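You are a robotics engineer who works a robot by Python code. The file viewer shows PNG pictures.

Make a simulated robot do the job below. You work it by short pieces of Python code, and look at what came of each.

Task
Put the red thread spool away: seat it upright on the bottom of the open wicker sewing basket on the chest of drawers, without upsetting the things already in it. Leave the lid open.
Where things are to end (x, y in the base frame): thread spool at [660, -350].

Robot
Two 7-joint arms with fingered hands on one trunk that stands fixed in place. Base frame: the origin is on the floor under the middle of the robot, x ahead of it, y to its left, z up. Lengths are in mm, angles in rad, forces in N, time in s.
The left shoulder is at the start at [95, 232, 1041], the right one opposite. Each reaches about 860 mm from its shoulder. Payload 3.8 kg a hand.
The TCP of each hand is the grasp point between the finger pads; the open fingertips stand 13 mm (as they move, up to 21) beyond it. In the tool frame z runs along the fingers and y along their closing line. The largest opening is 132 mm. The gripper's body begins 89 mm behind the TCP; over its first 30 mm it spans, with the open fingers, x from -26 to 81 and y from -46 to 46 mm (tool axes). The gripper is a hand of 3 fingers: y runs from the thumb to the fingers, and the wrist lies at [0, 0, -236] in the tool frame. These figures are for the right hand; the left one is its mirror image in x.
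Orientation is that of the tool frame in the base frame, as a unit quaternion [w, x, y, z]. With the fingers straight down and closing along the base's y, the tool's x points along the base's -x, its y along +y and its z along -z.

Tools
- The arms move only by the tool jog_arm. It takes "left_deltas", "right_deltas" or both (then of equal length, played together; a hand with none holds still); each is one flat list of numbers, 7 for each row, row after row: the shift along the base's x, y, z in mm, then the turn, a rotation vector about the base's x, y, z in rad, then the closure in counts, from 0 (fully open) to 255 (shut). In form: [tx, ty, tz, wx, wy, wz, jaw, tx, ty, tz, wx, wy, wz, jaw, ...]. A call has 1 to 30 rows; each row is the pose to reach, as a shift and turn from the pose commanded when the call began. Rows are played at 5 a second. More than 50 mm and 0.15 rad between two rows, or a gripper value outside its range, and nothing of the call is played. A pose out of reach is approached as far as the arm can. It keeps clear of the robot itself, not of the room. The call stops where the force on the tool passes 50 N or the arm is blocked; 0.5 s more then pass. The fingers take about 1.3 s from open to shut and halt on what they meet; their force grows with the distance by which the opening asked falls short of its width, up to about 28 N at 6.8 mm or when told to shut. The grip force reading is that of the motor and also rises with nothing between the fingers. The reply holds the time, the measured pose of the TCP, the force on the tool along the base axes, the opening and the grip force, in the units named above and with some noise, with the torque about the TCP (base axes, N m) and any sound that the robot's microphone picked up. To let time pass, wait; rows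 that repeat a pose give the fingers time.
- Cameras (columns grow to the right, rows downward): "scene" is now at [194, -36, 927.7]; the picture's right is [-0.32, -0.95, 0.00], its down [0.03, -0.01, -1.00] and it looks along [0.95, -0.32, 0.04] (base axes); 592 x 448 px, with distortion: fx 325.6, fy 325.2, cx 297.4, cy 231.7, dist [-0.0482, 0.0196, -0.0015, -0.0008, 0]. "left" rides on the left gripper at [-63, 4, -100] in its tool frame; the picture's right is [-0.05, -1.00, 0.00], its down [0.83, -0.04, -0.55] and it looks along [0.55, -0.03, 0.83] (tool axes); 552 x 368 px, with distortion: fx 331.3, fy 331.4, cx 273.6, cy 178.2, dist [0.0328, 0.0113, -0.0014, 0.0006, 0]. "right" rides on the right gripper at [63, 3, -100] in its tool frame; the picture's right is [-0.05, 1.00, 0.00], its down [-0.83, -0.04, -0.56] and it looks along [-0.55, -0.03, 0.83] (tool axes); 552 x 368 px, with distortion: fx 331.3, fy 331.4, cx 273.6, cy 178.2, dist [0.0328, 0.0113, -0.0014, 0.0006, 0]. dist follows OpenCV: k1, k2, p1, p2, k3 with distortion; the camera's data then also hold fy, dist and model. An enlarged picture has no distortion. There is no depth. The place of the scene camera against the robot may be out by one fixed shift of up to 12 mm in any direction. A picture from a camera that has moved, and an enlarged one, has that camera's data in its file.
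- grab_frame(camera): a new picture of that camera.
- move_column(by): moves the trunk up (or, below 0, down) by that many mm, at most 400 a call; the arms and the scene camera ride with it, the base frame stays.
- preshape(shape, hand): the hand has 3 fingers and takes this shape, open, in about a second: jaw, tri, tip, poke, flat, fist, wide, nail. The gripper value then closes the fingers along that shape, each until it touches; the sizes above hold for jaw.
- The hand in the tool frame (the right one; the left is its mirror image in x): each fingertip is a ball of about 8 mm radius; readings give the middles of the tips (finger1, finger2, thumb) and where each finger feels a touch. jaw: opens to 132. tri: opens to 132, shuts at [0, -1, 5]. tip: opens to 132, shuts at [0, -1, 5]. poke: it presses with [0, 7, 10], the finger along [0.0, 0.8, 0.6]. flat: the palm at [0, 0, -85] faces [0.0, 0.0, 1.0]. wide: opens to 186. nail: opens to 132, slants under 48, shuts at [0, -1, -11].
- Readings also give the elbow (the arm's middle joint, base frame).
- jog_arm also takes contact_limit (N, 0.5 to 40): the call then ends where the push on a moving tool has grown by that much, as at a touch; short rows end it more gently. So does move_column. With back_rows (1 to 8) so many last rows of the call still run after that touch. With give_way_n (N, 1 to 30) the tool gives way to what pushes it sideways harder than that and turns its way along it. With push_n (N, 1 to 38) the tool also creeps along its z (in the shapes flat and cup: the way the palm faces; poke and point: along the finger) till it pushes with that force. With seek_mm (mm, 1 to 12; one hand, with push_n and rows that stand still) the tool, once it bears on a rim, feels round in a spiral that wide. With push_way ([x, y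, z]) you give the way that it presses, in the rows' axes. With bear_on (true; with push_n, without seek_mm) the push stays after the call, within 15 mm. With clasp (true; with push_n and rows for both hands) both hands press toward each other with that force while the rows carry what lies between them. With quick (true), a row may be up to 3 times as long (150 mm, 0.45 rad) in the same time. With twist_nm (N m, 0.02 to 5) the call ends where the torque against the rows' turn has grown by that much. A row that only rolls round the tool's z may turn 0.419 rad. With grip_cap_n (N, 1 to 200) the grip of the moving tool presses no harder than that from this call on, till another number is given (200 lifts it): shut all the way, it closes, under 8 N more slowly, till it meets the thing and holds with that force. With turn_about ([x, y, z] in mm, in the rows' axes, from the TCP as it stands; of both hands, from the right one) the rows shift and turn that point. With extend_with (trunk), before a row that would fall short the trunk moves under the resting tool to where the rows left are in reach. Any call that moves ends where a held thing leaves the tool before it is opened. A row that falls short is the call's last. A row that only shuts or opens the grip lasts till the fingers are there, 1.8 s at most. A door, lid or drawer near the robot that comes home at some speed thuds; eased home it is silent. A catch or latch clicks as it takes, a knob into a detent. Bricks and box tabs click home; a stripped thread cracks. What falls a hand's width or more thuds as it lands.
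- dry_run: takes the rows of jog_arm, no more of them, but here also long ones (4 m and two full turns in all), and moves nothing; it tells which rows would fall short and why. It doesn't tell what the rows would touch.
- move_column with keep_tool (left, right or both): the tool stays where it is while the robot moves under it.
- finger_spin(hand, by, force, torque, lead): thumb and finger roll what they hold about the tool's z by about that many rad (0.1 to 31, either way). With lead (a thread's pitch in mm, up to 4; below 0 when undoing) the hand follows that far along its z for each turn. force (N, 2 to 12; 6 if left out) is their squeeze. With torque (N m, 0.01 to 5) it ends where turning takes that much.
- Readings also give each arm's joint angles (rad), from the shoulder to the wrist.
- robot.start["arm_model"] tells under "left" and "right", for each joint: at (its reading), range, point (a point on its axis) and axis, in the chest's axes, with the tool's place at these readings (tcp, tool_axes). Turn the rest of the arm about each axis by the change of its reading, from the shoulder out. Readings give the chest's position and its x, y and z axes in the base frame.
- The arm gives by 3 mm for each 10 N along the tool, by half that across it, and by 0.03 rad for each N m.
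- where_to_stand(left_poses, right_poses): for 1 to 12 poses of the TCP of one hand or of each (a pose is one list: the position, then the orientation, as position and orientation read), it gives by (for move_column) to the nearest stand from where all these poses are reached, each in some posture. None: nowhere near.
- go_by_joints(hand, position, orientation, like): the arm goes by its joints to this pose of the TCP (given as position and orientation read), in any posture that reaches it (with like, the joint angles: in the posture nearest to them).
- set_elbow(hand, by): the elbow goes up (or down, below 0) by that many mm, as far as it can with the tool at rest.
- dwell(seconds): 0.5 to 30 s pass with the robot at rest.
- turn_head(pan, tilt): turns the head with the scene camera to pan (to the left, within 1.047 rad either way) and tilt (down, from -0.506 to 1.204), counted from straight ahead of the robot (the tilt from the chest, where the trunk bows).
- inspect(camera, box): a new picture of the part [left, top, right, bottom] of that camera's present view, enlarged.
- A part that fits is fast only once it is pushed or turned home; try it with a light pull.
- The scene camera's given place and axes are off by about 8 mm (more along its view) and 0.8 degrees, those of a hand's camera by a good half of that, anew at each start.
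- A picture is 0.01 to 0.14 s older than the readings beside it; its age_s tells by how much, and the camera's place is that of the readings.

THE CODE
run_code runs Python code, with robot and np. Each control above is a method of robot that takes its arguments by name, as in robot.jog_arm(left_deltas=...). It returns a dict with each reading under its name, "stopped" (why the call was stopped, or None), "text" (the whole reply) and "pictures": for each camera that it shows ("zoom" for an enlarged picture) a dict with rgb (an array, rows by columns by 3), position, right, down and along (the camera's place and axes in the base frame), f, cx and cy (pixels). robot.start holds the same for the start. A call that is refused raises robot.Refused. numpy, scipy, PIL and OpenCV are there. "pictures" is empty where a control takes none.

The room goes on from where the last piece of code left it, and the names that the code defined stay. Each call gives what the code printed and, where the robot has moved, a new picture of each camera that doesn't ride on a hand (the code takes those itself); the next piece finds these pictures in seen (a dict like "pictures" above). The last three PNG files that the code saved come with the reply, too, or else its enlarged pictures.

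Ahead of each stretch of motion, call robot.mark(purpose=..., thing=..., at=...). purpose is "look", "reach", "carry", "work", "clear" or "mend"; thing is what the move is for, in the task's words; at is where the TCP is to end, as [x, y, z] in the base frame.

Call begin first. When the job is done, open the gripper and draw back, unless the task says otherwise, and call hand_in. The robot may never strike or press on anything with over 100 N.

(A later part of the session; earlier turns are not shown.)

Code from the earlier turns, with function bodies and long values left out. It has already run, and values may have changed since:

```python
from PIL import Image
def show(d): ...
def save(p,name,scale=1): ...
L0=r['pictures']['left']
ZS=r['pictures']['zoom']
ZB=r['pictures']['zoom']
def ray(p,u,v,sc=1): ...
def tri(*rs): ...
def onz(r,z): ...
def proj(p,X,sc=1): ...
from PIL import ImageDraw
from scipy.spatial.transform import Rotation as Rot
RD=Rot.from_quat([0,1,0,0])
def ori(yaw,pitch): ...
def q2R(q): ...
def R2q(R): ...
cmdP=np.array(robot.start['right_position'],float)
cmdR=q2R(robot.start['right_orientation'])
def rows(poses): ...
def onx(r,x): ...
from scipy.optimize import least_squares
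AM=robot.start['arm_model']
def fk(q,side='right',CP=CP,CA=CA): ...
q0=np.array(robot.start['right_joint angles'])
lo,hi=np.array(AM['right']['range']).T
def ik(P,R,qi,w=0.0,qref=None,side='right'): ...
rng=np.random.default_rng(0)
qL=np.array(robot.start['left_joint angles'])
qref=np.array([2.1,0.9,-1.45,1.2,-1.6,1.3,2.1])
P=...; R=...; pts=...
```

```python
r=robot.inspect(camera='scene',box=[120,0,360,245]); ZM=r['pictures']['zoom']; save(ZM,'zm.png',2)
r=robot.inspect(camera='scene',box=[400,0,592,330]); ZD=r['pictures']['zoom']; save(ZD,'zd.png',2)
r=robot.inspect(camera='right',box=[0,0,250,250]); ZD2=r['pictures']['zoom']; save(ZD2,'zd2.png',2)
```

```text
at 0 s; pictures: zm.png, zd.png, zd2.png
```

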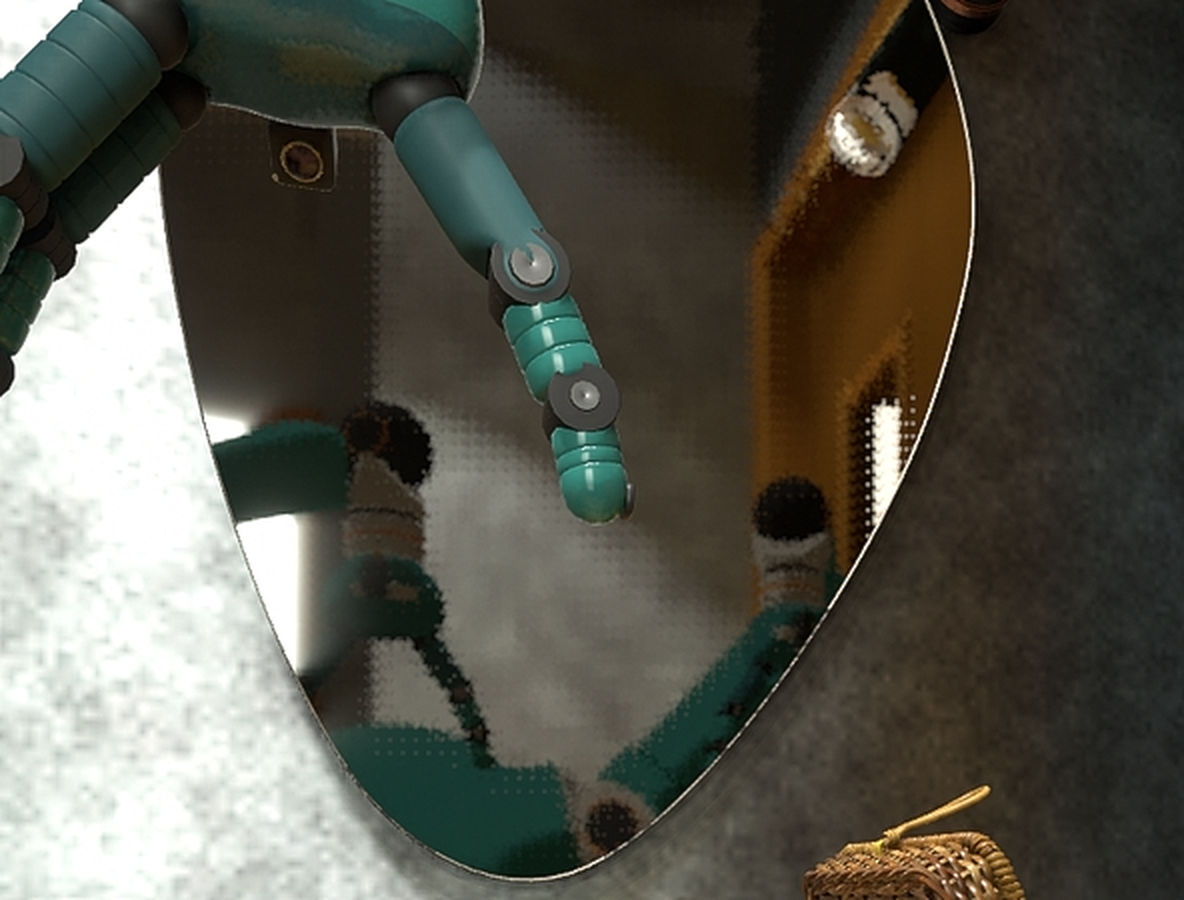

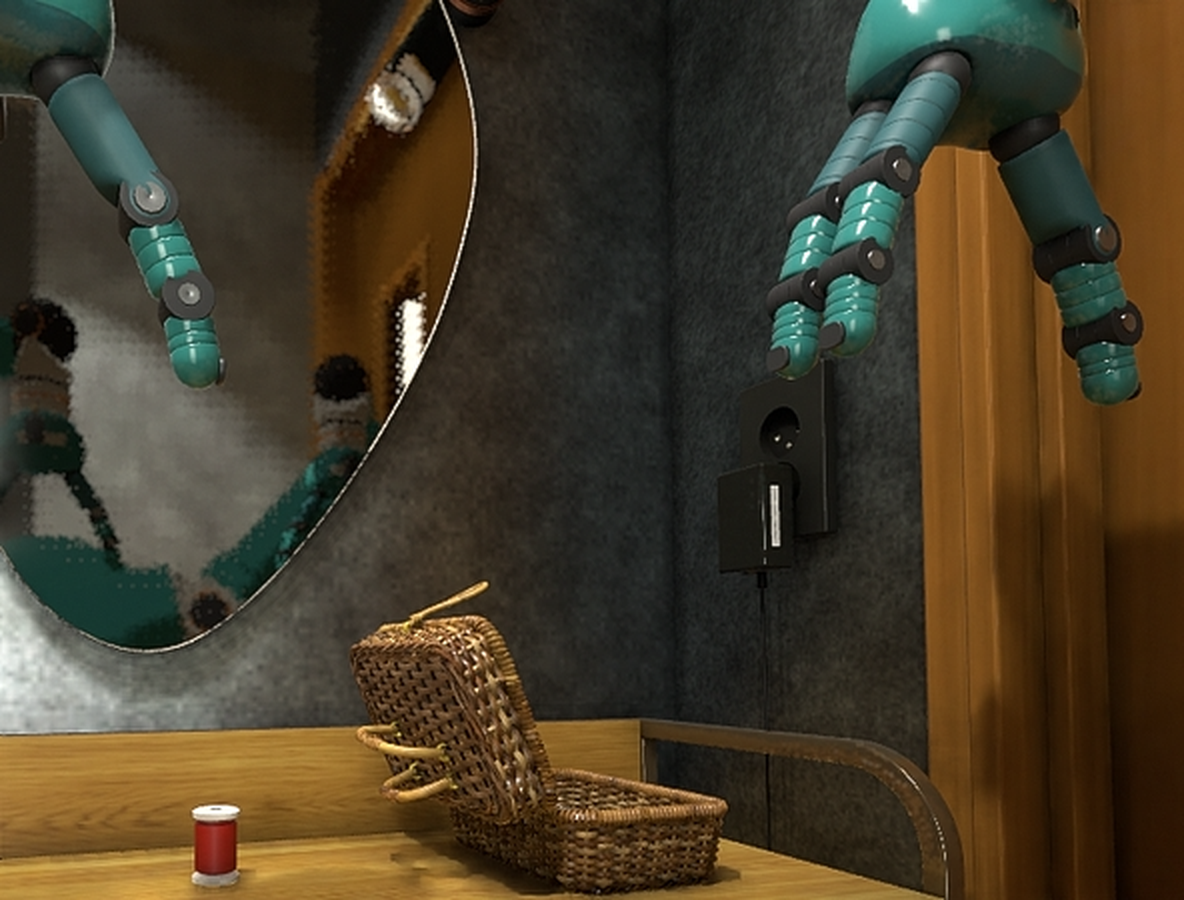

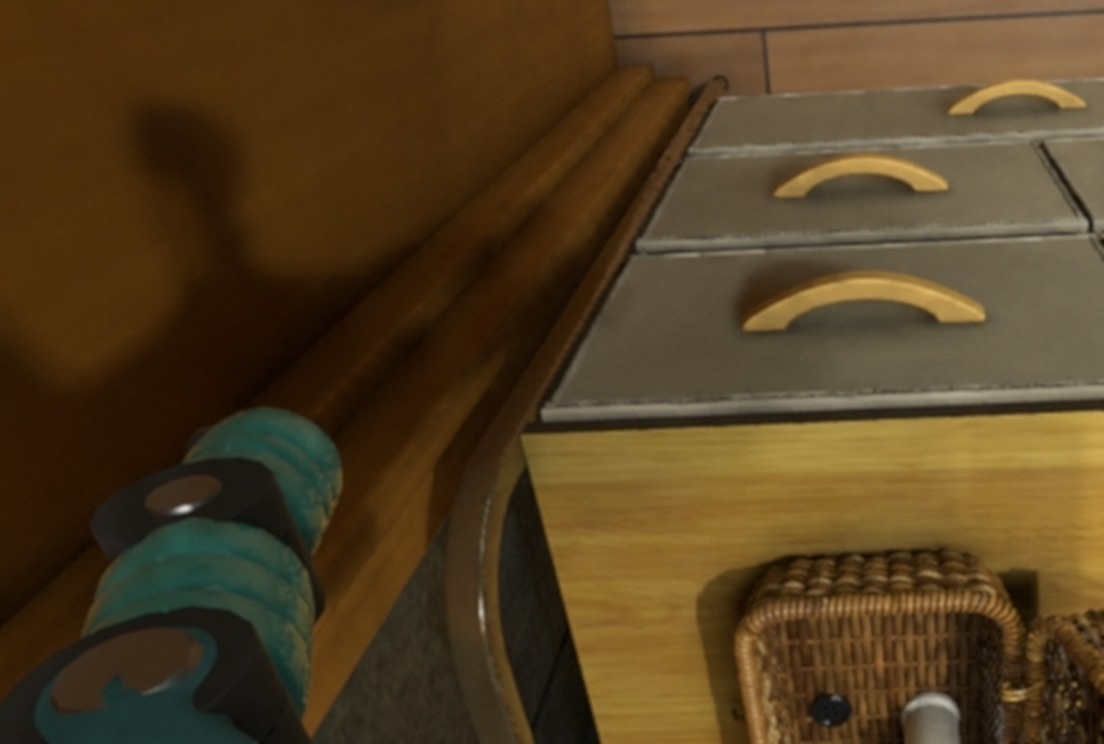

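```python
robot.mark(purpose='look',thing='room between the right elbow and the door',at=[float(x) for x in cmdP])
r=robot.turn_head(pan=-1.047,tilt=-0.3); print(r['text'])
S1=robot.grab_frame(camera='scene')['pictures']['scene']; print(show(S1)); save(S1,'s1.png',2)
```

```text
t: 1.2
left_position: [507.3, -0.6, 1042.9]
left_orientation: [0.0, 0.0, 1.0, 0.0]
left_wrist_force: [0.4, 0.3, 0.1]
left_moment: [-0.02, 0.0, 0.02]
left_width: 132.0
left_grip_force: 0.0
left_shape: jaw
left_fingertips: [[-11.8, 73.9, 5.4], [12.0, 74.5, 5.2], [0.6, -75.4, 4.3]]
left_joint angles: [2.656, 0.733, -1.531, 1.302, -1.011, 1.723, -0.417]
left_elbow: [363.8, 258.3, 1218.7]
right_position: [434.7, -356.5, 1047.9]
right_orientation: [0.0, 0.0, 1.0, 0.0]
right_wrist_force: [-0.6, 0.6, 0.5]
right_moment: [-0.02, 0.0, 0.0]
right_width: 131.9
right_grip_force: 0.0
right_shape: jaw
right_fingertips: [[10.9, 74.1, 5.2], [-11.6, 73.9, 4.7], [0.4, -75.0, 3.4]]
right_joint angles: [0.476, 2.412, 0.288, 1.656, -0.764, 1.628, 1.972]
right_elbow: [155.1, -454.3, 1246.1]
trunk travel left (down, up): [-325.0, 157.0]
chest position: [51.9, -0.1, 1025.0]
chest axes: [[0.8578, 0.0, -0.5141], [0.0, 1.0, 0.0], [0.5141, 0.0, 0.8578]]
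head pan, tilt: [-0.6, -0.002]
cut short: leg 1
{'position': [181.2, -63.5, 923.8], 'right': [-0.5646, -0.8254, 0.0], 'down': [0.0014, -0.001, -1.0], 'along': [0.8254, -0.5646, 0.0017], 'f': 325.6, 'cx': 297.4, 'cy': 231.7, 'fy': 325.2, 'dist': [-0.0482, 0.0196, -0.0015, -0.0008, 0.0], 'model': 'radial', 'age_s': 0.03}
at 1 s; pictures: scene, s1.png
```

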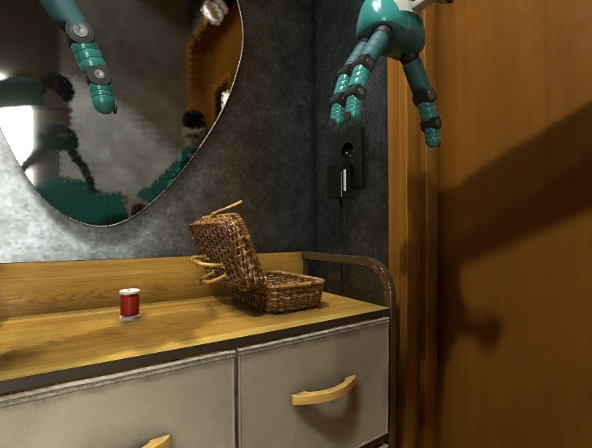

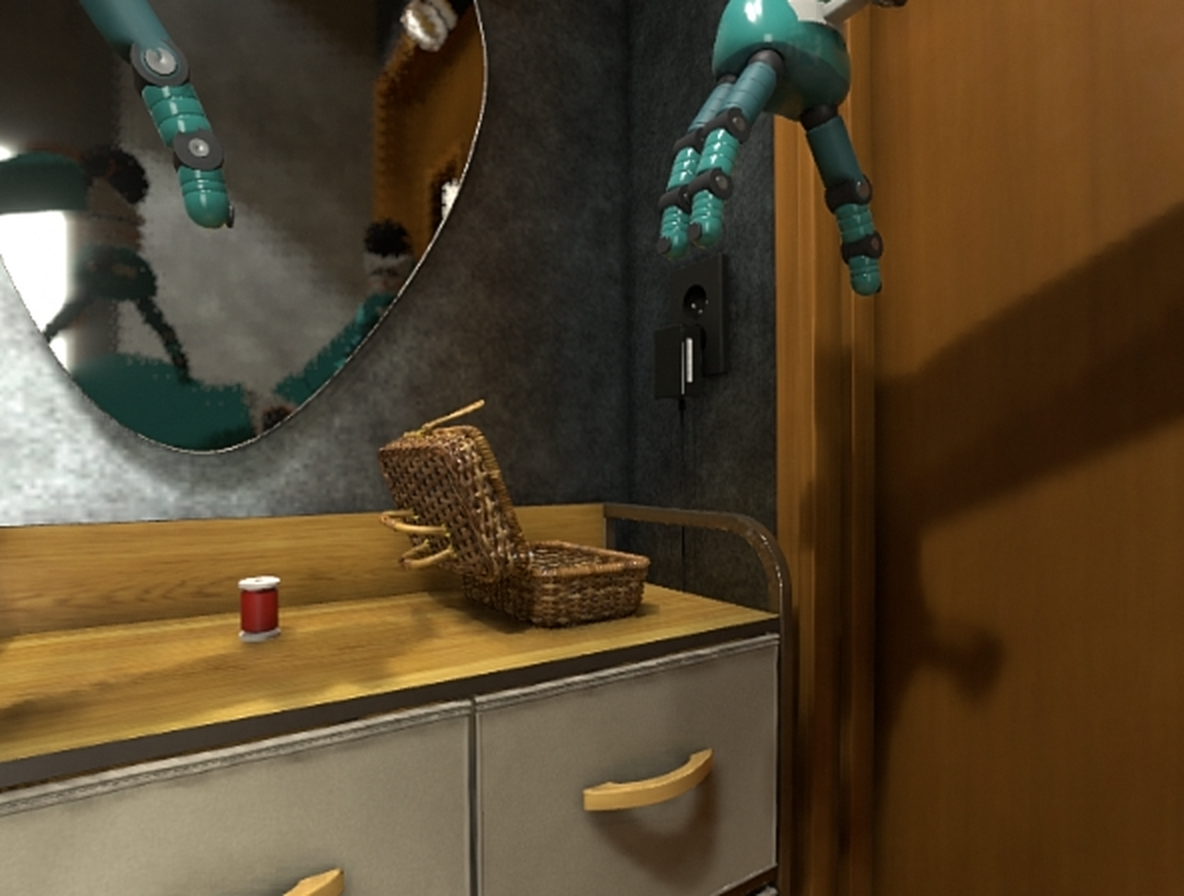

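```python
print('door base (right cam)',onz(ray(ZD2,617,66,2),0),onz(ray(ZD2,608,3,2),0),'frame',onz(ray(ZD2,652,66,2),0),onz(ray(ZD2,688,79,2),0),'leg',onz(ray(ZD2,722,82,2),0))
def ony(r,y):
    o,d=r; return np.round(o+d*(y-o[1])/d[1],1)
def vint(r1,r2):
    A=np.array([r1[1][:2],-r2[1][:2]]).T; t=np.linalg.solve(A,(r2[0]-r1[0])[:2]); return np.round(r1[0]+t[0]*r1[1],1),np.round(r2[0]+t[1]*r2[1],1)
print('leaf/frame edge',vint(ray(S1,878,450,2),ray(ZD2,260,392,2)))
print('frame/wall edge',vint(ray(S1,777,450,2),ray(ZD2,385,625,2)))
print('window in mirror')
for uv in [(845,400),(850,560),(905,330),(885,520),(755,260)]:
    o,d=ray(ZM,*uv,2); t=(825-o[0])/d[0]; p=o+t*d; d2=d*np.array([-1,1,1]); print(uv,ony((p,d2),-607))
for n,X in [('Rwrist',[435,-356,1284]),('Relbow',[155,-454,1246]),('Rsh',[78,-242,1012]),('Lwrist',[508,0,1278]),('Lelbow',[364,258,1219])]:
    print(n,proj(ZM,[2*825-X[0],X[1],X[2]],2))
print('spool',tri(ray(S1,259.5,580,2),ray(ZS,555,270,2)))
r=robot.inspect(camera='scene',box=[85,270,175,335]); ZS1=r['pictures']['zoom']; save(ZS1,'zs1.png',2)
```

```text
door base (right cam) [ 535.5 -606.9    0. ] [ 476.1 -605.3    0. ] frame [ 537.4 -569.9    0. ] [ 552.1 -533.6    0. ] leg [ 557.  -497.7    0. ]
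leaf/frame edge (array([ 222.7, -129.9,  925.4]), array([ 222.7, -129.9, 1481.1]))
frame/wall edge (array([ 538.4, -489.6,  936.1]), array([ 538.4, -489.6,  936.8]))
window in mirror
(845, 400) [ -40.3 -607.  1613.7]
(850, 560) [ -21.9 -607.  1384.4]
(905, 330) [ 165.6 -607.  1617. ]
(885, 520) [ 101.3 -607.  1401.9]
(755, 260) [-483.5 -607.  2043.6]
Rwrist [774.79718468 508.82356424]
Relbow [783.0016293  623.75465366]
Rsh [590.82214177 822.475519  ]
Lwrist [360.56290296 437.61729275]
Lelbow [ 25.96570321 534.93098271]
spool (array([ 701.6, -125.7,  840.6]), [0.2, 0.2])
at 1 s; pictures: zs1.png
```

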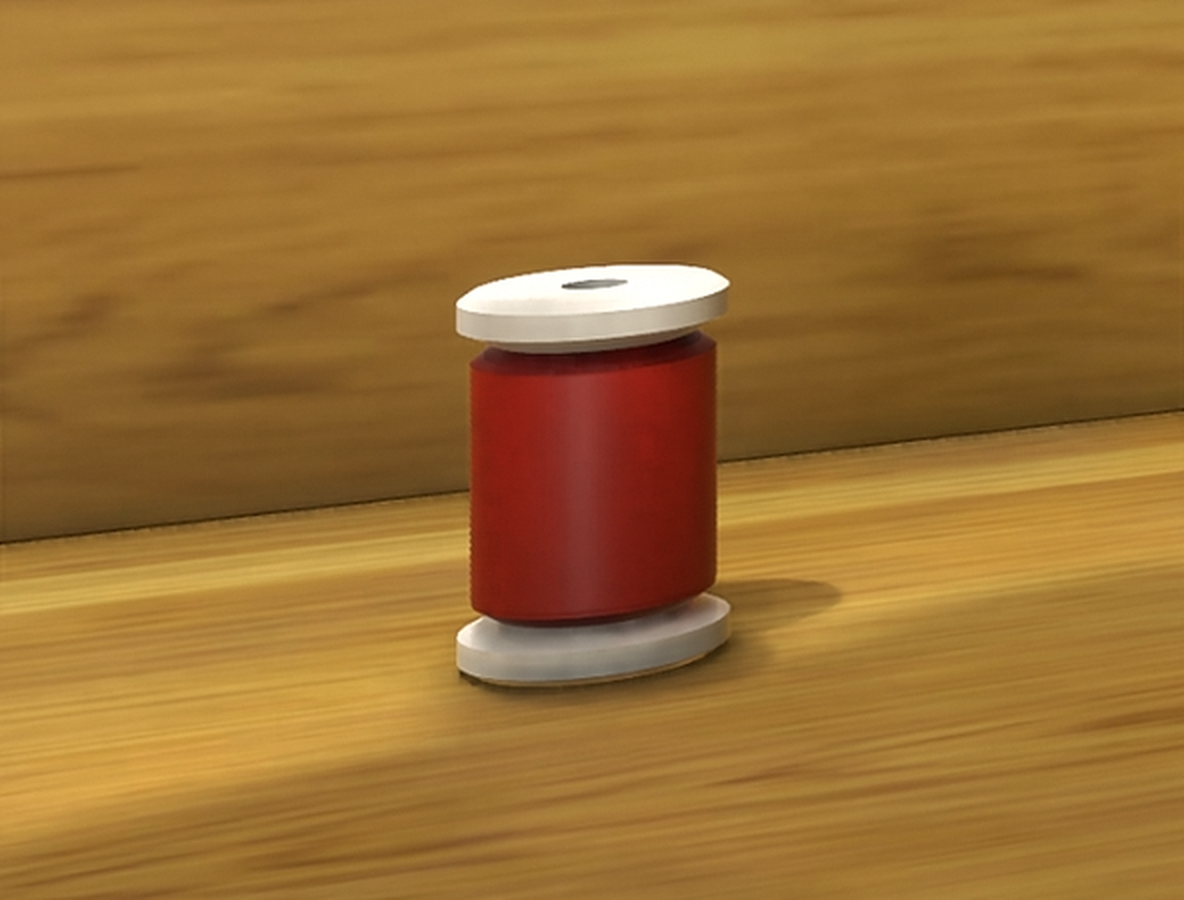

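```python
def boxd(p,lo_,hi_):
    d=np.maximum(np.maximum(np.array(lo_)-p,p-np.array(hi_)),0); return np.linalg.norm(d,axis=-1)
BOX={'frame':([535,-700,0],[640,-533,2100]),'chest':([548,-520,0],[830,80,800]),'rail':([545,-520,0],[830,-488,888]),'lid':([603,-302,840],[778,-205,958]),'loop':([670,-298,940],[705,-240,984]),
     'basket':([600,-416,790],[782,-292,853]),'lefthand':([480,-86,1025],[590,86,1320]),'wall':([820,-700,0],[900,500,2000]),'back':([800,-500,790],[830,60,885])}
def body(q,half=75):
    p,r,pts=fk(q); M=r.as_matrix()
    hand=np.array([[0,half,4],[0,-half,4],[0,half,-30],[0,-half,-30],[70,0,-105],[0,18,-115],[0,-18,-115],[0,0,-180],[0,0,-236]])@M.T+p
    rad=[21,12,21,14,26,32,32,36,38]
    fore=np.array([pts[3]+(pts[5]-pts[3])*t for t in (0.33,0.66)])
    return np.vstack([hand,fore]),np.array(rad+[46,40]),pts,p,r
def clear(q,half=75):
    S,rad,pts,p,r=body(q,half)
    c={k:float((boxd(S,*b)-rad).min()) for k,b in BOX.items()}
    c['door']=float((S[:,1]+606-rad).min())
    return c,pts,p,r
def path_report(qs,n=20,verbose=True):
    mins={}; ey=0; L=0; last=None
    for a,b in zip(qs[:-1],qs[1:]):
        for i,t in enumerate(np.linspace(0,1,n+1)):
            c,pts,p,r=clear(a+(b-a)*t)
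            for k,v in c.items(): mins[k]=min(mins.get(k,1e9),v)
            ey=min(ey,pts[3][1])
            if last is not None: L+=np.linalg.norm(p-last)
            last=p
            if verbose and i%2==0: print('  ',round(t,2),np.round(p),np.round(r.as_matrix()[:,2],2),'elbow',np.round(pts[3]),'wrist',np.round(pts[5]))
    return {k:round(v) for k,v in mins.items()},round(ey),round(L)
for P in ([560,-200,1000],[600,-190,1010],[600,-150,980],[540,-240,1030]):
  for j3 in (-1.4,-1.8,-2.1):
    qr=np.array([2.3+(-j3-1.4)*0.55,1.05,j3,1.4,-1.4,1.4,2.2])
    q1,e=ik(np.array(P,float),ori(10,15),qr,0.5); print(P,np.round(q1,2),round(e,1),path_report([q0,q1],verbose=False))
```

```text
[560, -200, 1000] [ 2.4   1.32 -1.38  1.74 -1.35  1.59  2.36] 0.0 ({'frame': 76, 'chest': 129, 'rail': 79, 'lid': 30, 'loop': 85, 'basket': 99, 'lefthand': 20, 'wall': 234, 'back': 239, 'door': 44}, -539, 370)
[560, -200, 1000] [ 2.64  1.32 -1.72  1.74 -1.25  1.44  2.32] 0.0 ({'frame': 70, 'chest': 119, 'rail': 78, 'lid': 28, 'loop': 85, 'basket': 90, 'lefthand': 20, 'wall': 234, 'back': 237, 'door': 41}, -539, 374)
[560, -200, 1000] [ 2.81  1.3  -1.96  1.74 -1.16  1.34  2.28] 0.0 ({'frame': 65, 'chest': 109, 'rail': 77, 'lid': 26, 'loop': 85, 'basket': 82, 'lefthand': 20, 'wall': 234, 'back': 236, 'door': 39}, -539, 380)
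[600, -190, 1010] [ 2.41  1.21 -1.4   1.54 -1.37  1.6   2.27] 0.0 ({'frame': 49, 'chest': 119, 'rail': 59, 'lid': 1, 'loop': 48, 'basket': 79, 'lefthand': 10, 'wall': 194, 'back': 206, 'door': 36}, -540, 420)
[600, -190, 1010] [ 2.61  1.21 -1.71  1.54 -1.24  1.46  2.24] 0.0 ({'frame': 44, 'chest': 108, 'rail': 60, 'lid': -4, 'loop': 48, 'basket': 70, 'lefthand': 10, 'wall': 194, 'back': 204, 'door': 34}, -539, 421)
[600, -190, 1010] [ 2.76  1.19 -1.93  1.54 -1.14  1.36  2.2 ] 0.0 ({'frame': 40, 'chest': 98, 'rail': 60, 'lid': -8, 'loop': 48, 'basket': 61, 'lefthand': 10, 'wall': 194, 'back': 202, 'door': 33}, -539, 426)
[600, -150, 980] [ 2.39  1.13 -1.42  1.58 -1.4   1.54  2.37] 0.0 ({'frame': 49, 'chest': 97, 'rail': 56, 'lid': -12, 'loop': 46, 'basket': 57, 'lefthand': -5, 'wall': 194, 'back': 194, 'door': 37}, -540, 454)
[600, -150, 980] [ 2.58  1.13 -1.72  1.58 -1.26  1.39  2.34] 0.0 ({'frame': 46, 'chest': 88, 'rail': 59, 'lid': -12, 'loop': 46, 'basket': 49, 'lefthand': -5, 'wall': 194, 'back': 194, 'door': 36}, -540, 451)
[600, -150, 980] [ 2.72  1.11 -1.93  1.58 -1.16  1.28  2.3 ] 0.0 ({'frame': 43, 'chest': 79, 'rail': 62, 'lid': -12, 'loop': 46, 'basket': 42, 'lefthand': -5, 'wall': 194, 'back': 193, 'door': 34}, -540, 453)
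[540, -240, 1030] [ 2.44  1.43 -1.35  1.76 -1.3   1.66  2.29] 0.0 ({'frame': 81, 'chest': 160, 'rail': 96, 'lid': 68, 'loop': 112, 'basket': 133, 'lefthand': 59, 'wall': 254, 'back': 269, 'door': 45}, -538, 320)
[540, -240, 1030] [ 2.7   1.44 -1.7   1.76 -1.22  1.54  2.25] 0.0 ({'frame': 79, 'chest': 149, 'rail': 91, 'lid': 64, 'loop': 112, 'basket': 123, 'lefthand': 59, 'wall': 254, 'back': 266, 'door': 42}, -539, 329)
[540, -240, 1030] [ 2.89  1.41 -1.96  1.76 -1.15  1.44  2.21] 0.0 ({'frame': 73, 'chest': 137, 'rail': 87, 'lid': 56, 'loop': 111, 'basket': 113, 'lefthand': 59, 'wall': 254, 'back': 262, 'door': 40}, -539, 339)
at 1 s; pictures: none, as the robot has not moved
```

```python
r=robot.inspect(camera='scene',box=[100,95,240,225]); ZM1=r['pictures']['zoom']; print(show(ZM1),ZM1['rgb'].shape)
g=(np.clip((ZM1['rgb']/255.)**0.6*1.2,0,1)*255).astype(np.uint8)
im=Image.fromarray(g).resize((1184,900),Image.LANCZOS); dr=ImageDraw.Draw(im)
im.save('zm1raw.png')
pts=fk(q0)[2]
for X in list(pts[1:6]):
    V=np.array([2*825-X[0],X[1],X[2]]); u,v=proj(ZM1,V,2); dep=(V-np.array(ZM1['position']))@np.array(ZM1['along']); rr=50*ZM1['f']*2/dep
    dr.ellipse([u-rr,v-rr,u+rr,v+rr],outline='yellow'); print(np.round(X),round(u),round(v),round(rr))
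im.save('zm1.png')
r=robot.inspect(camera='scene',box=[0,60,110,230]); ZM2=r['pictures']['zoom']
g=(np.clip((ZM2['rgb']/255.)**0.6*1.2,0,1)*255).astype(np.uint8); Image.fromarray(g).resize((1184,900),Image.LANCZOS).save('zm2.png')
```

```text
{'position': [181.2, -63.5, 923.8], 'right': [-0.5646, -0.8254, 0.0], 'down': [0.0014, -0.001, -1.0], 'along': [0.8254, -0.5646, 0.0017], 'f': 1106.3, 'cx': 735.0, 'cy': 472.7, 'age_s': 0.03} (450, 592, 3)
[  78. -242. 1012.] 341 794 89
[  93. -308. 1081.] 473 677 87
[ 155. -453. 1245.] 758 404 85
[ 249. -435. 1272.] 776 316 91
[ 435. -356. 1284.] 727 167 109
at 1 s; pictures: zm1raw.png, zm1.png, zm2.png
```

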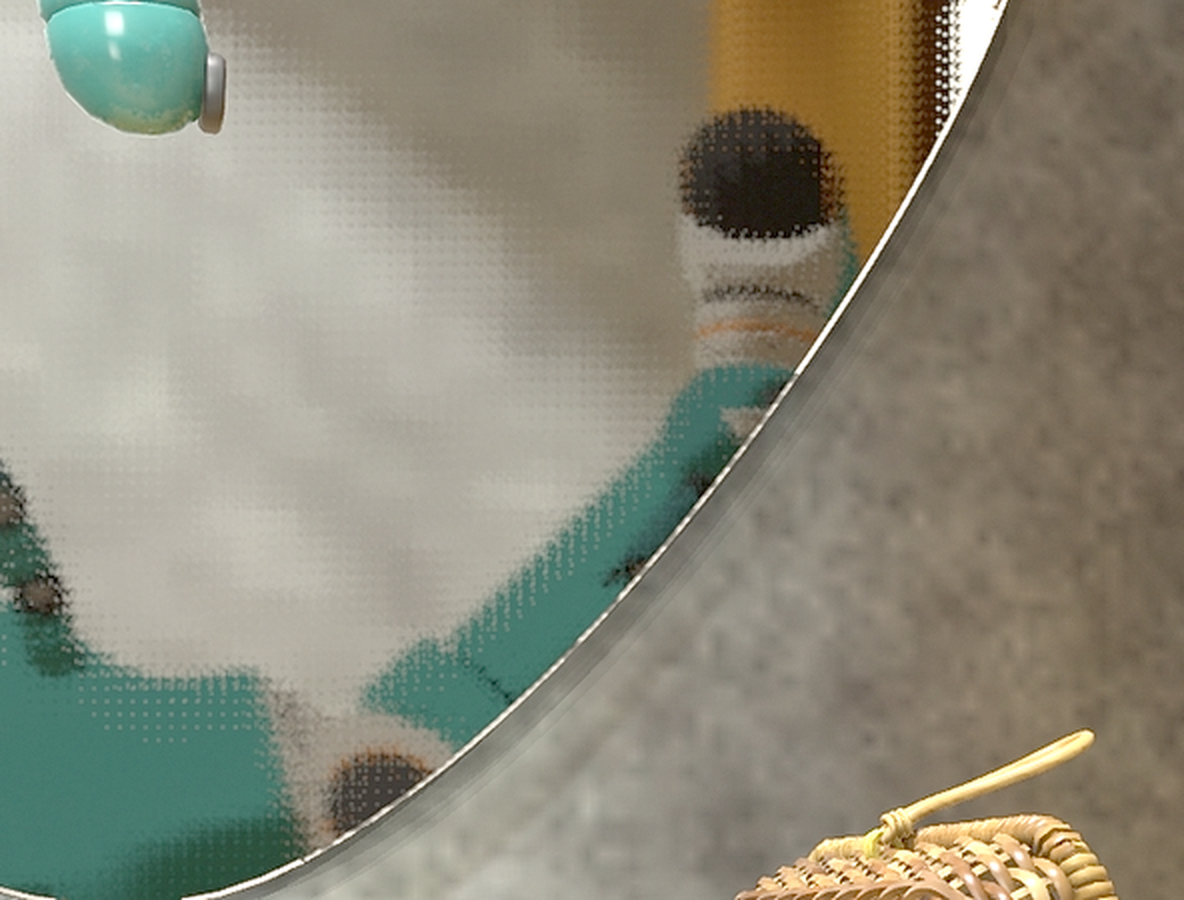

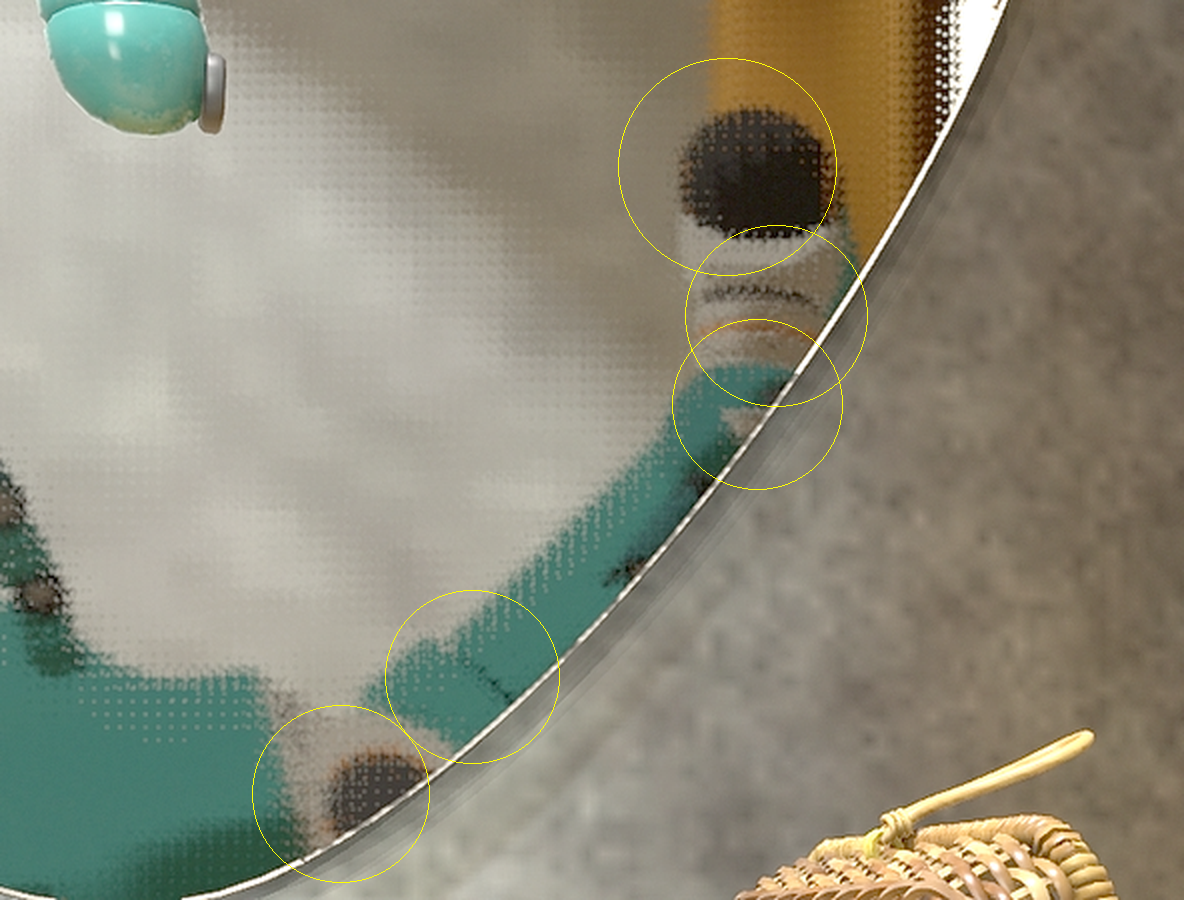

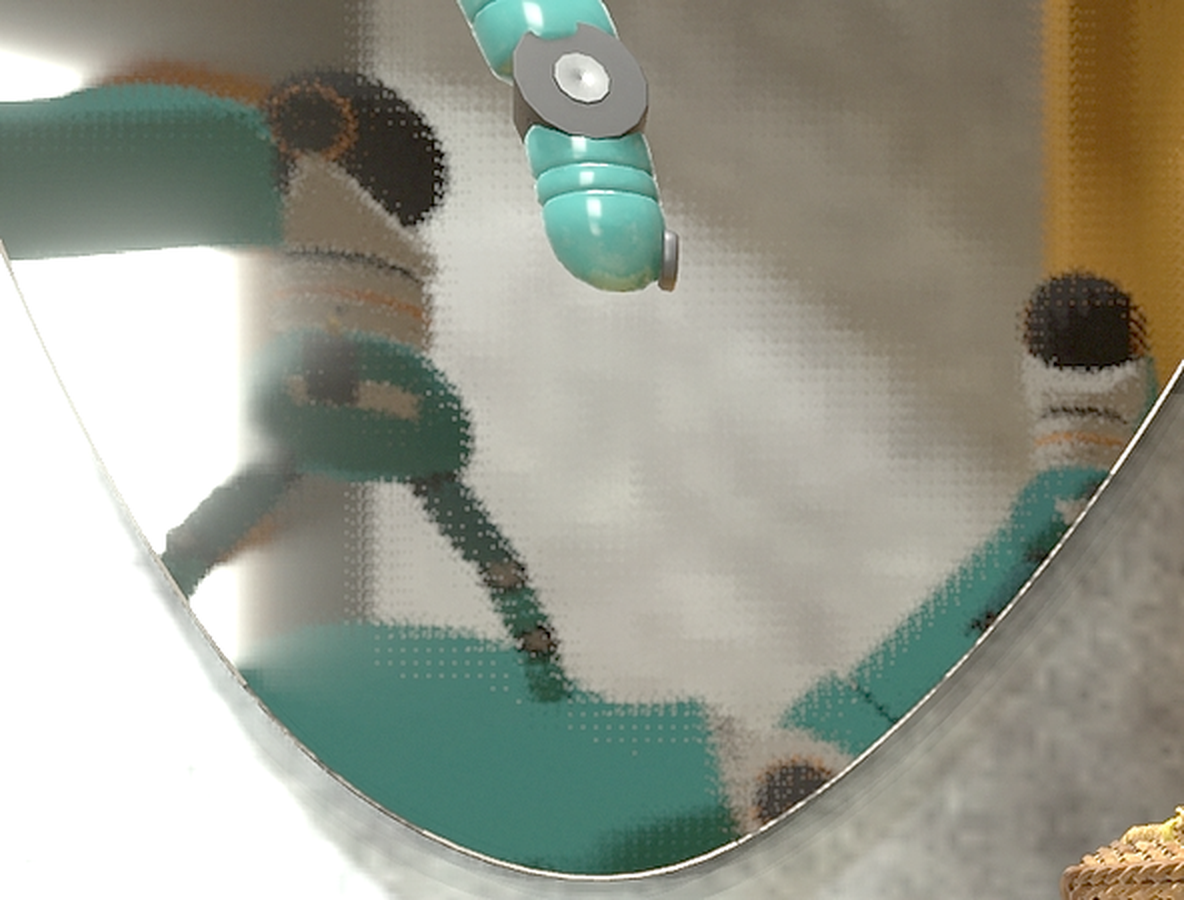

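```python
from scipy.optimize import minimize
def upper_end(q):
    m=AM['right']; pts=fk(q)[2]
    qq=q.copy(); qq[2]+=np.pi
    return (pts[3]+fk(qq)[2][3])/2
def ext(qs,n=24):
    e=[];u=[]
    for a,b in zip(qs[:-1],qs[1:]):
        for t in np.linspace(0,1,n+1):
            q=a+(b-a)*t; e.append(fk(q)[2][3][1]); u.append(upper_end(q)[1])
    return min(e),min(u)
for P,yw,pt in (([545,-225,1010],10,15),([560,-220,1020],15,20),([520,-200,980],10,15),([480,-250,1000],10,10),([570,-215,1040],10,20)):
  for j3 in (-1.0,-1.4,-1.8,-2.1):
    qr=np.array([2.3+(-j3-1.4)*0.55,1.3,j3,1.7,-1.3,1.5,2.2])
    q1,e=ik(np.array(P,float),ori(yw,pt),qr,0.5); print(P,np.round(q1,2),round(e,1),np.round(ext([q0,q1]),1),path_report([q0,q1],verbose=False))
print('at j2=1.87')
for j1 in (0.4,0.8,1.2,1.6,2.0,2.4,2.8):
    q=np.array([j1,1.87,0.76-j1,1.7,-1,1.6,2.1]); print(j1,np.round(fk(q)[2][3]),np.round(upper_end(q)),np.round(fk(q)[0]))
```

```text
[545, -225, 1010] [ 2.19  1.36 -1.06  1.78 -1.41  1.74  2.36] 0.0 [-539.1 -546.3] ({'frame': 82, 'chest': 151, 'rail': 91, 'lid': 52, 'loop': 101, 'basket': 122, 'lefthand': 45, 'wall': 249, 'back': 258, 'door': 47}, -539, 332)
[545, -225, 1010] [ 2.42  1.4  -1.37  1.78 -1.33  1.61  2.33] 0.0 [-538.8 -545.3] ({'frame': 82, 'chest': 144, 'rail': 89, 'lid': 49, 'loop': 101, 'basket': 117, 'lefthand': 45, 'wall': 249, 'back': 257, 'door': 45}, -539, 336)
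[545, -225, 1010] [ 2.66  1.41 -1.7   1.78 -1.24  1.49  2.3 ] 0.0 [-538.9 -544.8] ({'frame': 79, 'chest': 134, 'rail': 86, 'lid': 46, 'loop': 101, 'basket': 109, 'lefthand': 45, 'wall': 249, 'back': 255, 'door': 43}, -539, 342)
[545, -225, 1010] [ 2.83  1.38 -1.94  1.78 -1.17  1.39  2.26] 0.0 [-539.2 -544.6] ({'frame': 73, 'chest': 125, 'rail': 84, 'lid': 43, 'loop': 101, 'basket': 100, 'lefthand': 45, 'wall': 249, 'back': 252, 'door': 41}, -539, 350)
[560, -220, 1020] [ 2.18  1.37 -1.04  1.78 -1.45  1.68  2.26] 0.0 [-539.  -546.3] ({'frame': 72, 'chest': 154, 'rail': 87, 'lid': 42, 'loop': 83, 'basket': 120, 'lefthand': 41, 'wall': 227, 'back': 243, 'door': 48}, -539, 341)
[560, -220, 1020] [ 2.41  1.42 -1.35  1.79 -1.36  1.55  2.24] 0.0 [-538.7 -545.3] ({'frame': 73, 'chest': 148, 'rail': 84, 'lid': 40, 'loop': 83, 'basket': 115, 'lefthand': 41, 'wall': 227, 'back': 242, 'door': 46}, -539, 345)
[560, -220, 1020] [ 2.65  1.42 -1.68  1.79 -1.28  1.42  2.21] 0.0 [-538.9 -544.7] ({'frame': 73, 'chest': 138, 'rail': 80, 'lid': 34, 'loop': 83, 'basket': 105, 'lefthand': 41, 'wall': 227, 'back': 240, 'door': 43}, -539, 352)
[560, -220, 1020] [ 2.83  1.4  -1.92  1.78 -1.21  1.33  2.18] 0.0 [-539.  -544.6] ({'frame': 75, 'chest': 128, 'rail': 77, 'lid': 28, 'loop': 83, 'basket': 97, 'lefthand': 41, 'wall': 227, 'back': 237, 'door': 41}, -539, 359)
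[520, -200, 980] [ 2.16  1.36 -1.07  1.93 -1.42  1.69  2.5 ] 0.0 [-539.3 -546.5] ({'frame': 100, 'chest': 138, 'rail': 100, 'lid': 59, 'loop': 124, 'basket': 117, 'lefthand': 23, 'wall': 274, 'back': 269, 'door': 53}, -539, 334)
[520, -200, 980] [ 2.39  1.4  -1.38  1.94 -1.34  1.55  2.47] 0.0 [-538.9 -545.4] ({'frame': 99, 'chest': 133, 'rail': 98, 'lid': 59, 'loop': 124, 'basket': 113, 'lefthand': 23, 'wall': 274, 'back': 269, 'door': 51}, -539, 337)
[520, -200, 980] [ 2.64  1.41 -1.71  1.94 -1.27  1.42  2.43] 0.0 [-539.  -544.8] ({'frame': 95, 'chest': 125, 'rail': 95, 'lid': 59, 'loop': 124, 'basket': 107, 'lefthand': 23, 'wall': 274, 'back': 269, 'door': 48}, -539, 342)
[520, -200, 980] [ 2.82  1.38 -1.95  1.93 -1.21  1.32  2.4 ] 0.0 [-539.2 -544.6] ({'frame': 89, 'chest': 116, 'rail': 94, 'lid': 59, 'loop': 124, 'basket': 100, 'lefthand': 23, 'wall': 274, 'back': 267, 'door': 46}, -539, 348)
[480, -250, 1000] [ 2.16  1.5  -1.02  1.96 -1.28  1.79  2.42] 0.0 [-538.4 -545.5] ({'frame': 115, 'chest': 174, 'rail': 126, 'lid': 106, 'loop': 167, 'basket': 160, 'lefthand': 72, 'wall': 314, 'back': 314, 'door': 56}, -538, 258)
[480, -250, 1000] [ 2.42  1.55 -1.35  1.96 -1.23  1.68  2.38] 0.0 [-538.3 -544.7] ({'frame': 113, 'chest': 168, 'rail': 122, 'lid': 106, 'loop': 167, 'basket': 156, 'lefthand': 72, 'wall': 314, 'back': 314, 'door': 53}, -538, 267)
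[480, -250, 1000] [ 2.69  1.55 -1.7   1.96 -1.18  1.57  2.34] 0.0 [-539.  -544.3] ({'frame': 106, 'chest': 159, 'rail': 117, 'lid': 106, 'loop': 167, 'basket': 149, 'lefthand': 72, 'wall': 314, 'back': 312, 'door': 49}, -539, 279)
[480, -250, 1000] [ 2.9   1.53 -1.95  1.96 -1.14  1.49  2.3 ] 0.0 [-539.4 -544.4] ({'frame': 100, 'chest': 150, 'rail': 113, 'lid': 104, 'loop': 167, 'basket': 142, 'lefthand': 72, 'wall': 314, 'back': 309, 'door': 46}, -539, 289)
[570, -215, 1040] [ 2.25  1.31 -1.06  1.7  -1.46  1.73  2.33] 0.0 [-539.1 -546.4] ({'frame': 69, 'chest': 159, 'rail': 88, 'lid': 53, 'loop': 88, 'basket': 125, 'lefthand': 34, 'wall': 224, 'back': 248, 'door': 45}, -539, 360)
[570, -215, 1040] [ 2.45  1.36 -1.36  1.71 -1.37  1.6   2.31] 0.0 [-538.7 -545.4] ({'frame': 71, 'chest': 153, 'rail': 85, 'lid': 47, 'loop': 86, 'basket': 119, 'lefthand': 34, 'wall': 224, 'back': 245, 'door': 43}, -539, 363)
[570, -215, 1040] [ 2.68  1.36 -1.68  1.71 -1.27  1.47  2.28] 0.0 [-538.7 -544.9] ({'frame': 72, 'chest': 142, 'rail': 81, 'lid': 40, 'loop': 84, 'basket': 110, 'lefthand': 34, 'wall': 224, 'back': 242, 'door': 41}, -539, 368)
[570, -215, 1040] [ 2.85  1.34 -1.91  1.71 -1.2   1.37  2.25] 0.0 [-539.  -544.6] ({'frame': 67, 'chest': 132, 'rail': 79, 'lid': 31, 'loop': 83, 'basket': 100, 'lefthand': 34, 'wall': 224, 'back': 238, 'door': 39}, -539, 376)
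at j2=1.87
0.4 [ 154. -545. 1099.] [ 125. -551. 1093.] [ 445. -402.  929.]
0.8 [ 162. -543. 1099.] [ 134. -549. 1094.] [ 453. -401.  930.]
1.2 [ 169. -541. 1103.] [ 141. -547. 1097.] [ 460. -399.  933.]
1.6 [ 174. -539. 1109.] [ 146. -545. 1103.] [ 465. -396.  939.]
2.0 [ 177. -536. 1116.] [ 148. -542. 1111.] [ 467. -394.  946.]
2.4 [ 176. -534. 1124.] [ 147. -540. 1118.] [ 467. -392.  954.]
2.8 [ 172. -533. 1131.] [ 143. -539. 1126.] [ 463. -391.  961.]
at 1 s; pictures: none, as the robot has not moved
```

```python
P1=np.array([545,-222,1005.]); R1=ori(10,15)
q1,e=ik(P1,R1,np.array([2.45,1.4,-1.42,1.78,-1.32,1.6,2.33]),0.5); print(np.round(q1,3),e,path_report([q0,q1],verbose=False))
robot.mark(purpose='reach',thing='red thread spool',at=[710,-127,833])
r=robot.go_by_joints(hand='right',position=[float(x) for x in P1],orientation=R2q(R1),like=[float(x) for x in q1]); print(r['text'])
cur=r
R1p=robot.grab_frame(camera='right')['pictures']['right']; print(show(R1p)); save(R1p,'r1.png',2)
```

```text
[ 2.442  1.401 -1.42   1.794 -1.319  1.584  2.34 ] 3.859251099126839e-05 ({'frame': 83, 'chest': 140, 'rail': 87, 'lid': 46, 'loop': 100, 'basket': 113, 'lefthand': 42, 'wall': 249, 'back': 255, 'door': 45}, -539, 339)
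t: 5.6
left_position: [507.3, -0.4, 1043.0]
left_orientation: [0.0, 0.0, 1.0, -0.001]
left_wrist_force: [-0.2, 0.5, -0.5]
left_moment: [0.0, -0.01, 0.01]
left_width: 132.0
left_grip_force: 0.1
left_shape: jaw
left_fingertips: [[-11.8, 73.9, 5.4], [12.0, 74.5, 5.2], [0.6, -75.4, 4.3]]
left_joint angles: [2.656, 0.733, -1.529, 1.302, -1.011, 1.724, -0.417]
left_elbow: [363.8, 258.3, 1218.7]
right_position: [544.0, -222.3, 1005.1]
right_orientation: [0.131, -0.087, 0.988, 0.012]
right_wrist_force: [0.4, -0.8, 0.3]
right_moment: [-0.02, -0.01, -0.04]
right_width: 131.9
right_grip_force: 0.1
right_shape: jaw
right_fingertips: [[10.9, 74.1, 5.2], [-11.6, 73.9, 4.7], [0.4, -75.0, 3.4]]
right_joint angles: [2.4, 1.398, -1.363, 1.792, -1.333, 1.604, 2.346]
right_elbow: [300.3, -453.5, 1156.0]
trunk travel left (down, up): [-325.0, 157.0]
chest position: [51.9, 0.1, 1024.7]
chest axes: [[0.8576, -0.0001, -0.5144], [0.0, 1.0, -0.0002], [0.5144, 0.0002, 0.8576]]
head pan, tilt: [-0.6, -0.002]
{'position': [457.9, -233.6, 1085.4], 'right': [-0.1229, 0.9923, 0.0145], 'down': [0.6549, 0.07, 0.7525], 'along': [0.7457, 0.102, -0.6584], 'f': 331.3, 'cx': 273.6, 'cy': 178.2, 'fy': 331.4, 'dist': [0.0328, 0.0113, -0.0014, 0.0006, 0.0], 'model': 'radial', 'age_s': 0.042}
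at 6 s; pictures: scene, r1.png
```

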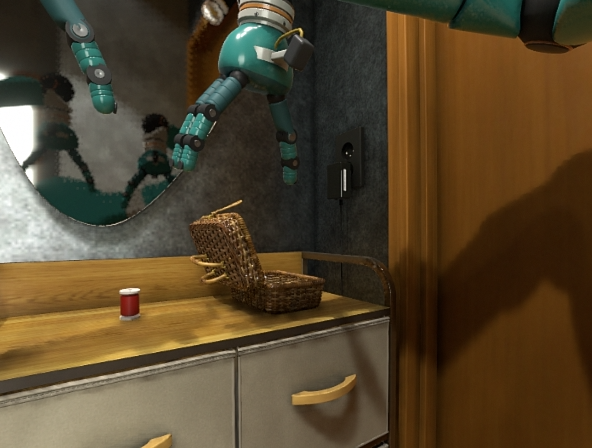

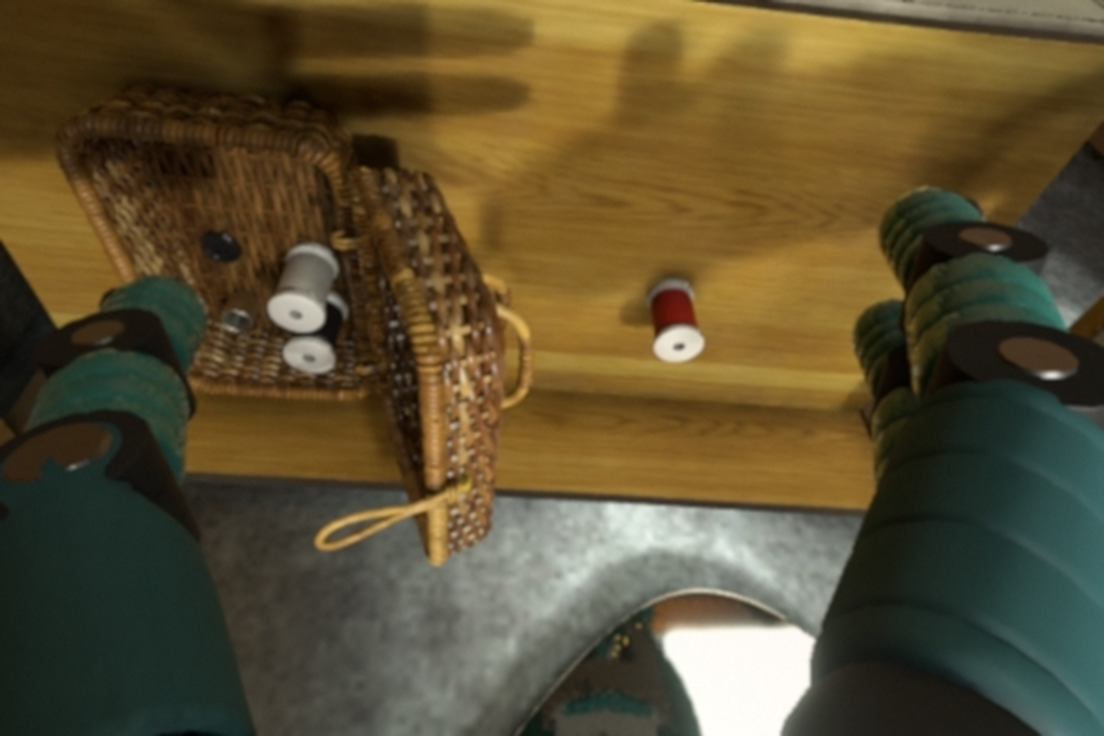

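```python
ZA=robot.inspect(camera='right',box=[290,125,390,195])['pictures']['zoom']; save(ZA,'za.png',2); print(show(ZA))
ZC=robot.inspect(camera='right',box=[20,35,290,290])['pictures']['zoom']; save(ZC,'zc.png',2); print(show(ZC))
ZC2=robot.inspect(camera='right',box=[70,90,210,200])['pictures']['zoom']; save(ZC2,'zc2.png',2); print(show(ZC2))
```

```text
{'position': [457.9, -233.6, 1085.4], 'right': [-0.1229, 0.9923, 0.0145], 'down': [0.6549, 0.07, 0.7525], 'along': [0.7457, 0.102, -0.6584], 'f': 1763.9, 'cx': -76.1, 'cy': 282.7, 'age_s': 0.042}
{'position': [457.9, -233.6, 1085.4], 'right': [-0.1229, 0.9923, 0.0145], 'down': [0.6549, 0.07, 0.7525], 'along': [0.7457, 0.102, -0.6584], 'f': 486.6, 'cx': 414.1, 'cy': 208.4, 'age_s': 0.042}
{'position': [457.9, -233.6, 1085.4], 'right': [-0.1229, 0.9923, 0.0145], 'down': [0.6549, 0.07, 0.7525], 'along': [0.7457, 0.102, -0.6584], 'f': 1125.3, 'cx': 725.0, 'cy': 298.1, 'age_s': 0.042}
at 6 s; pictures: za.png, zc.png, zc2.png
```

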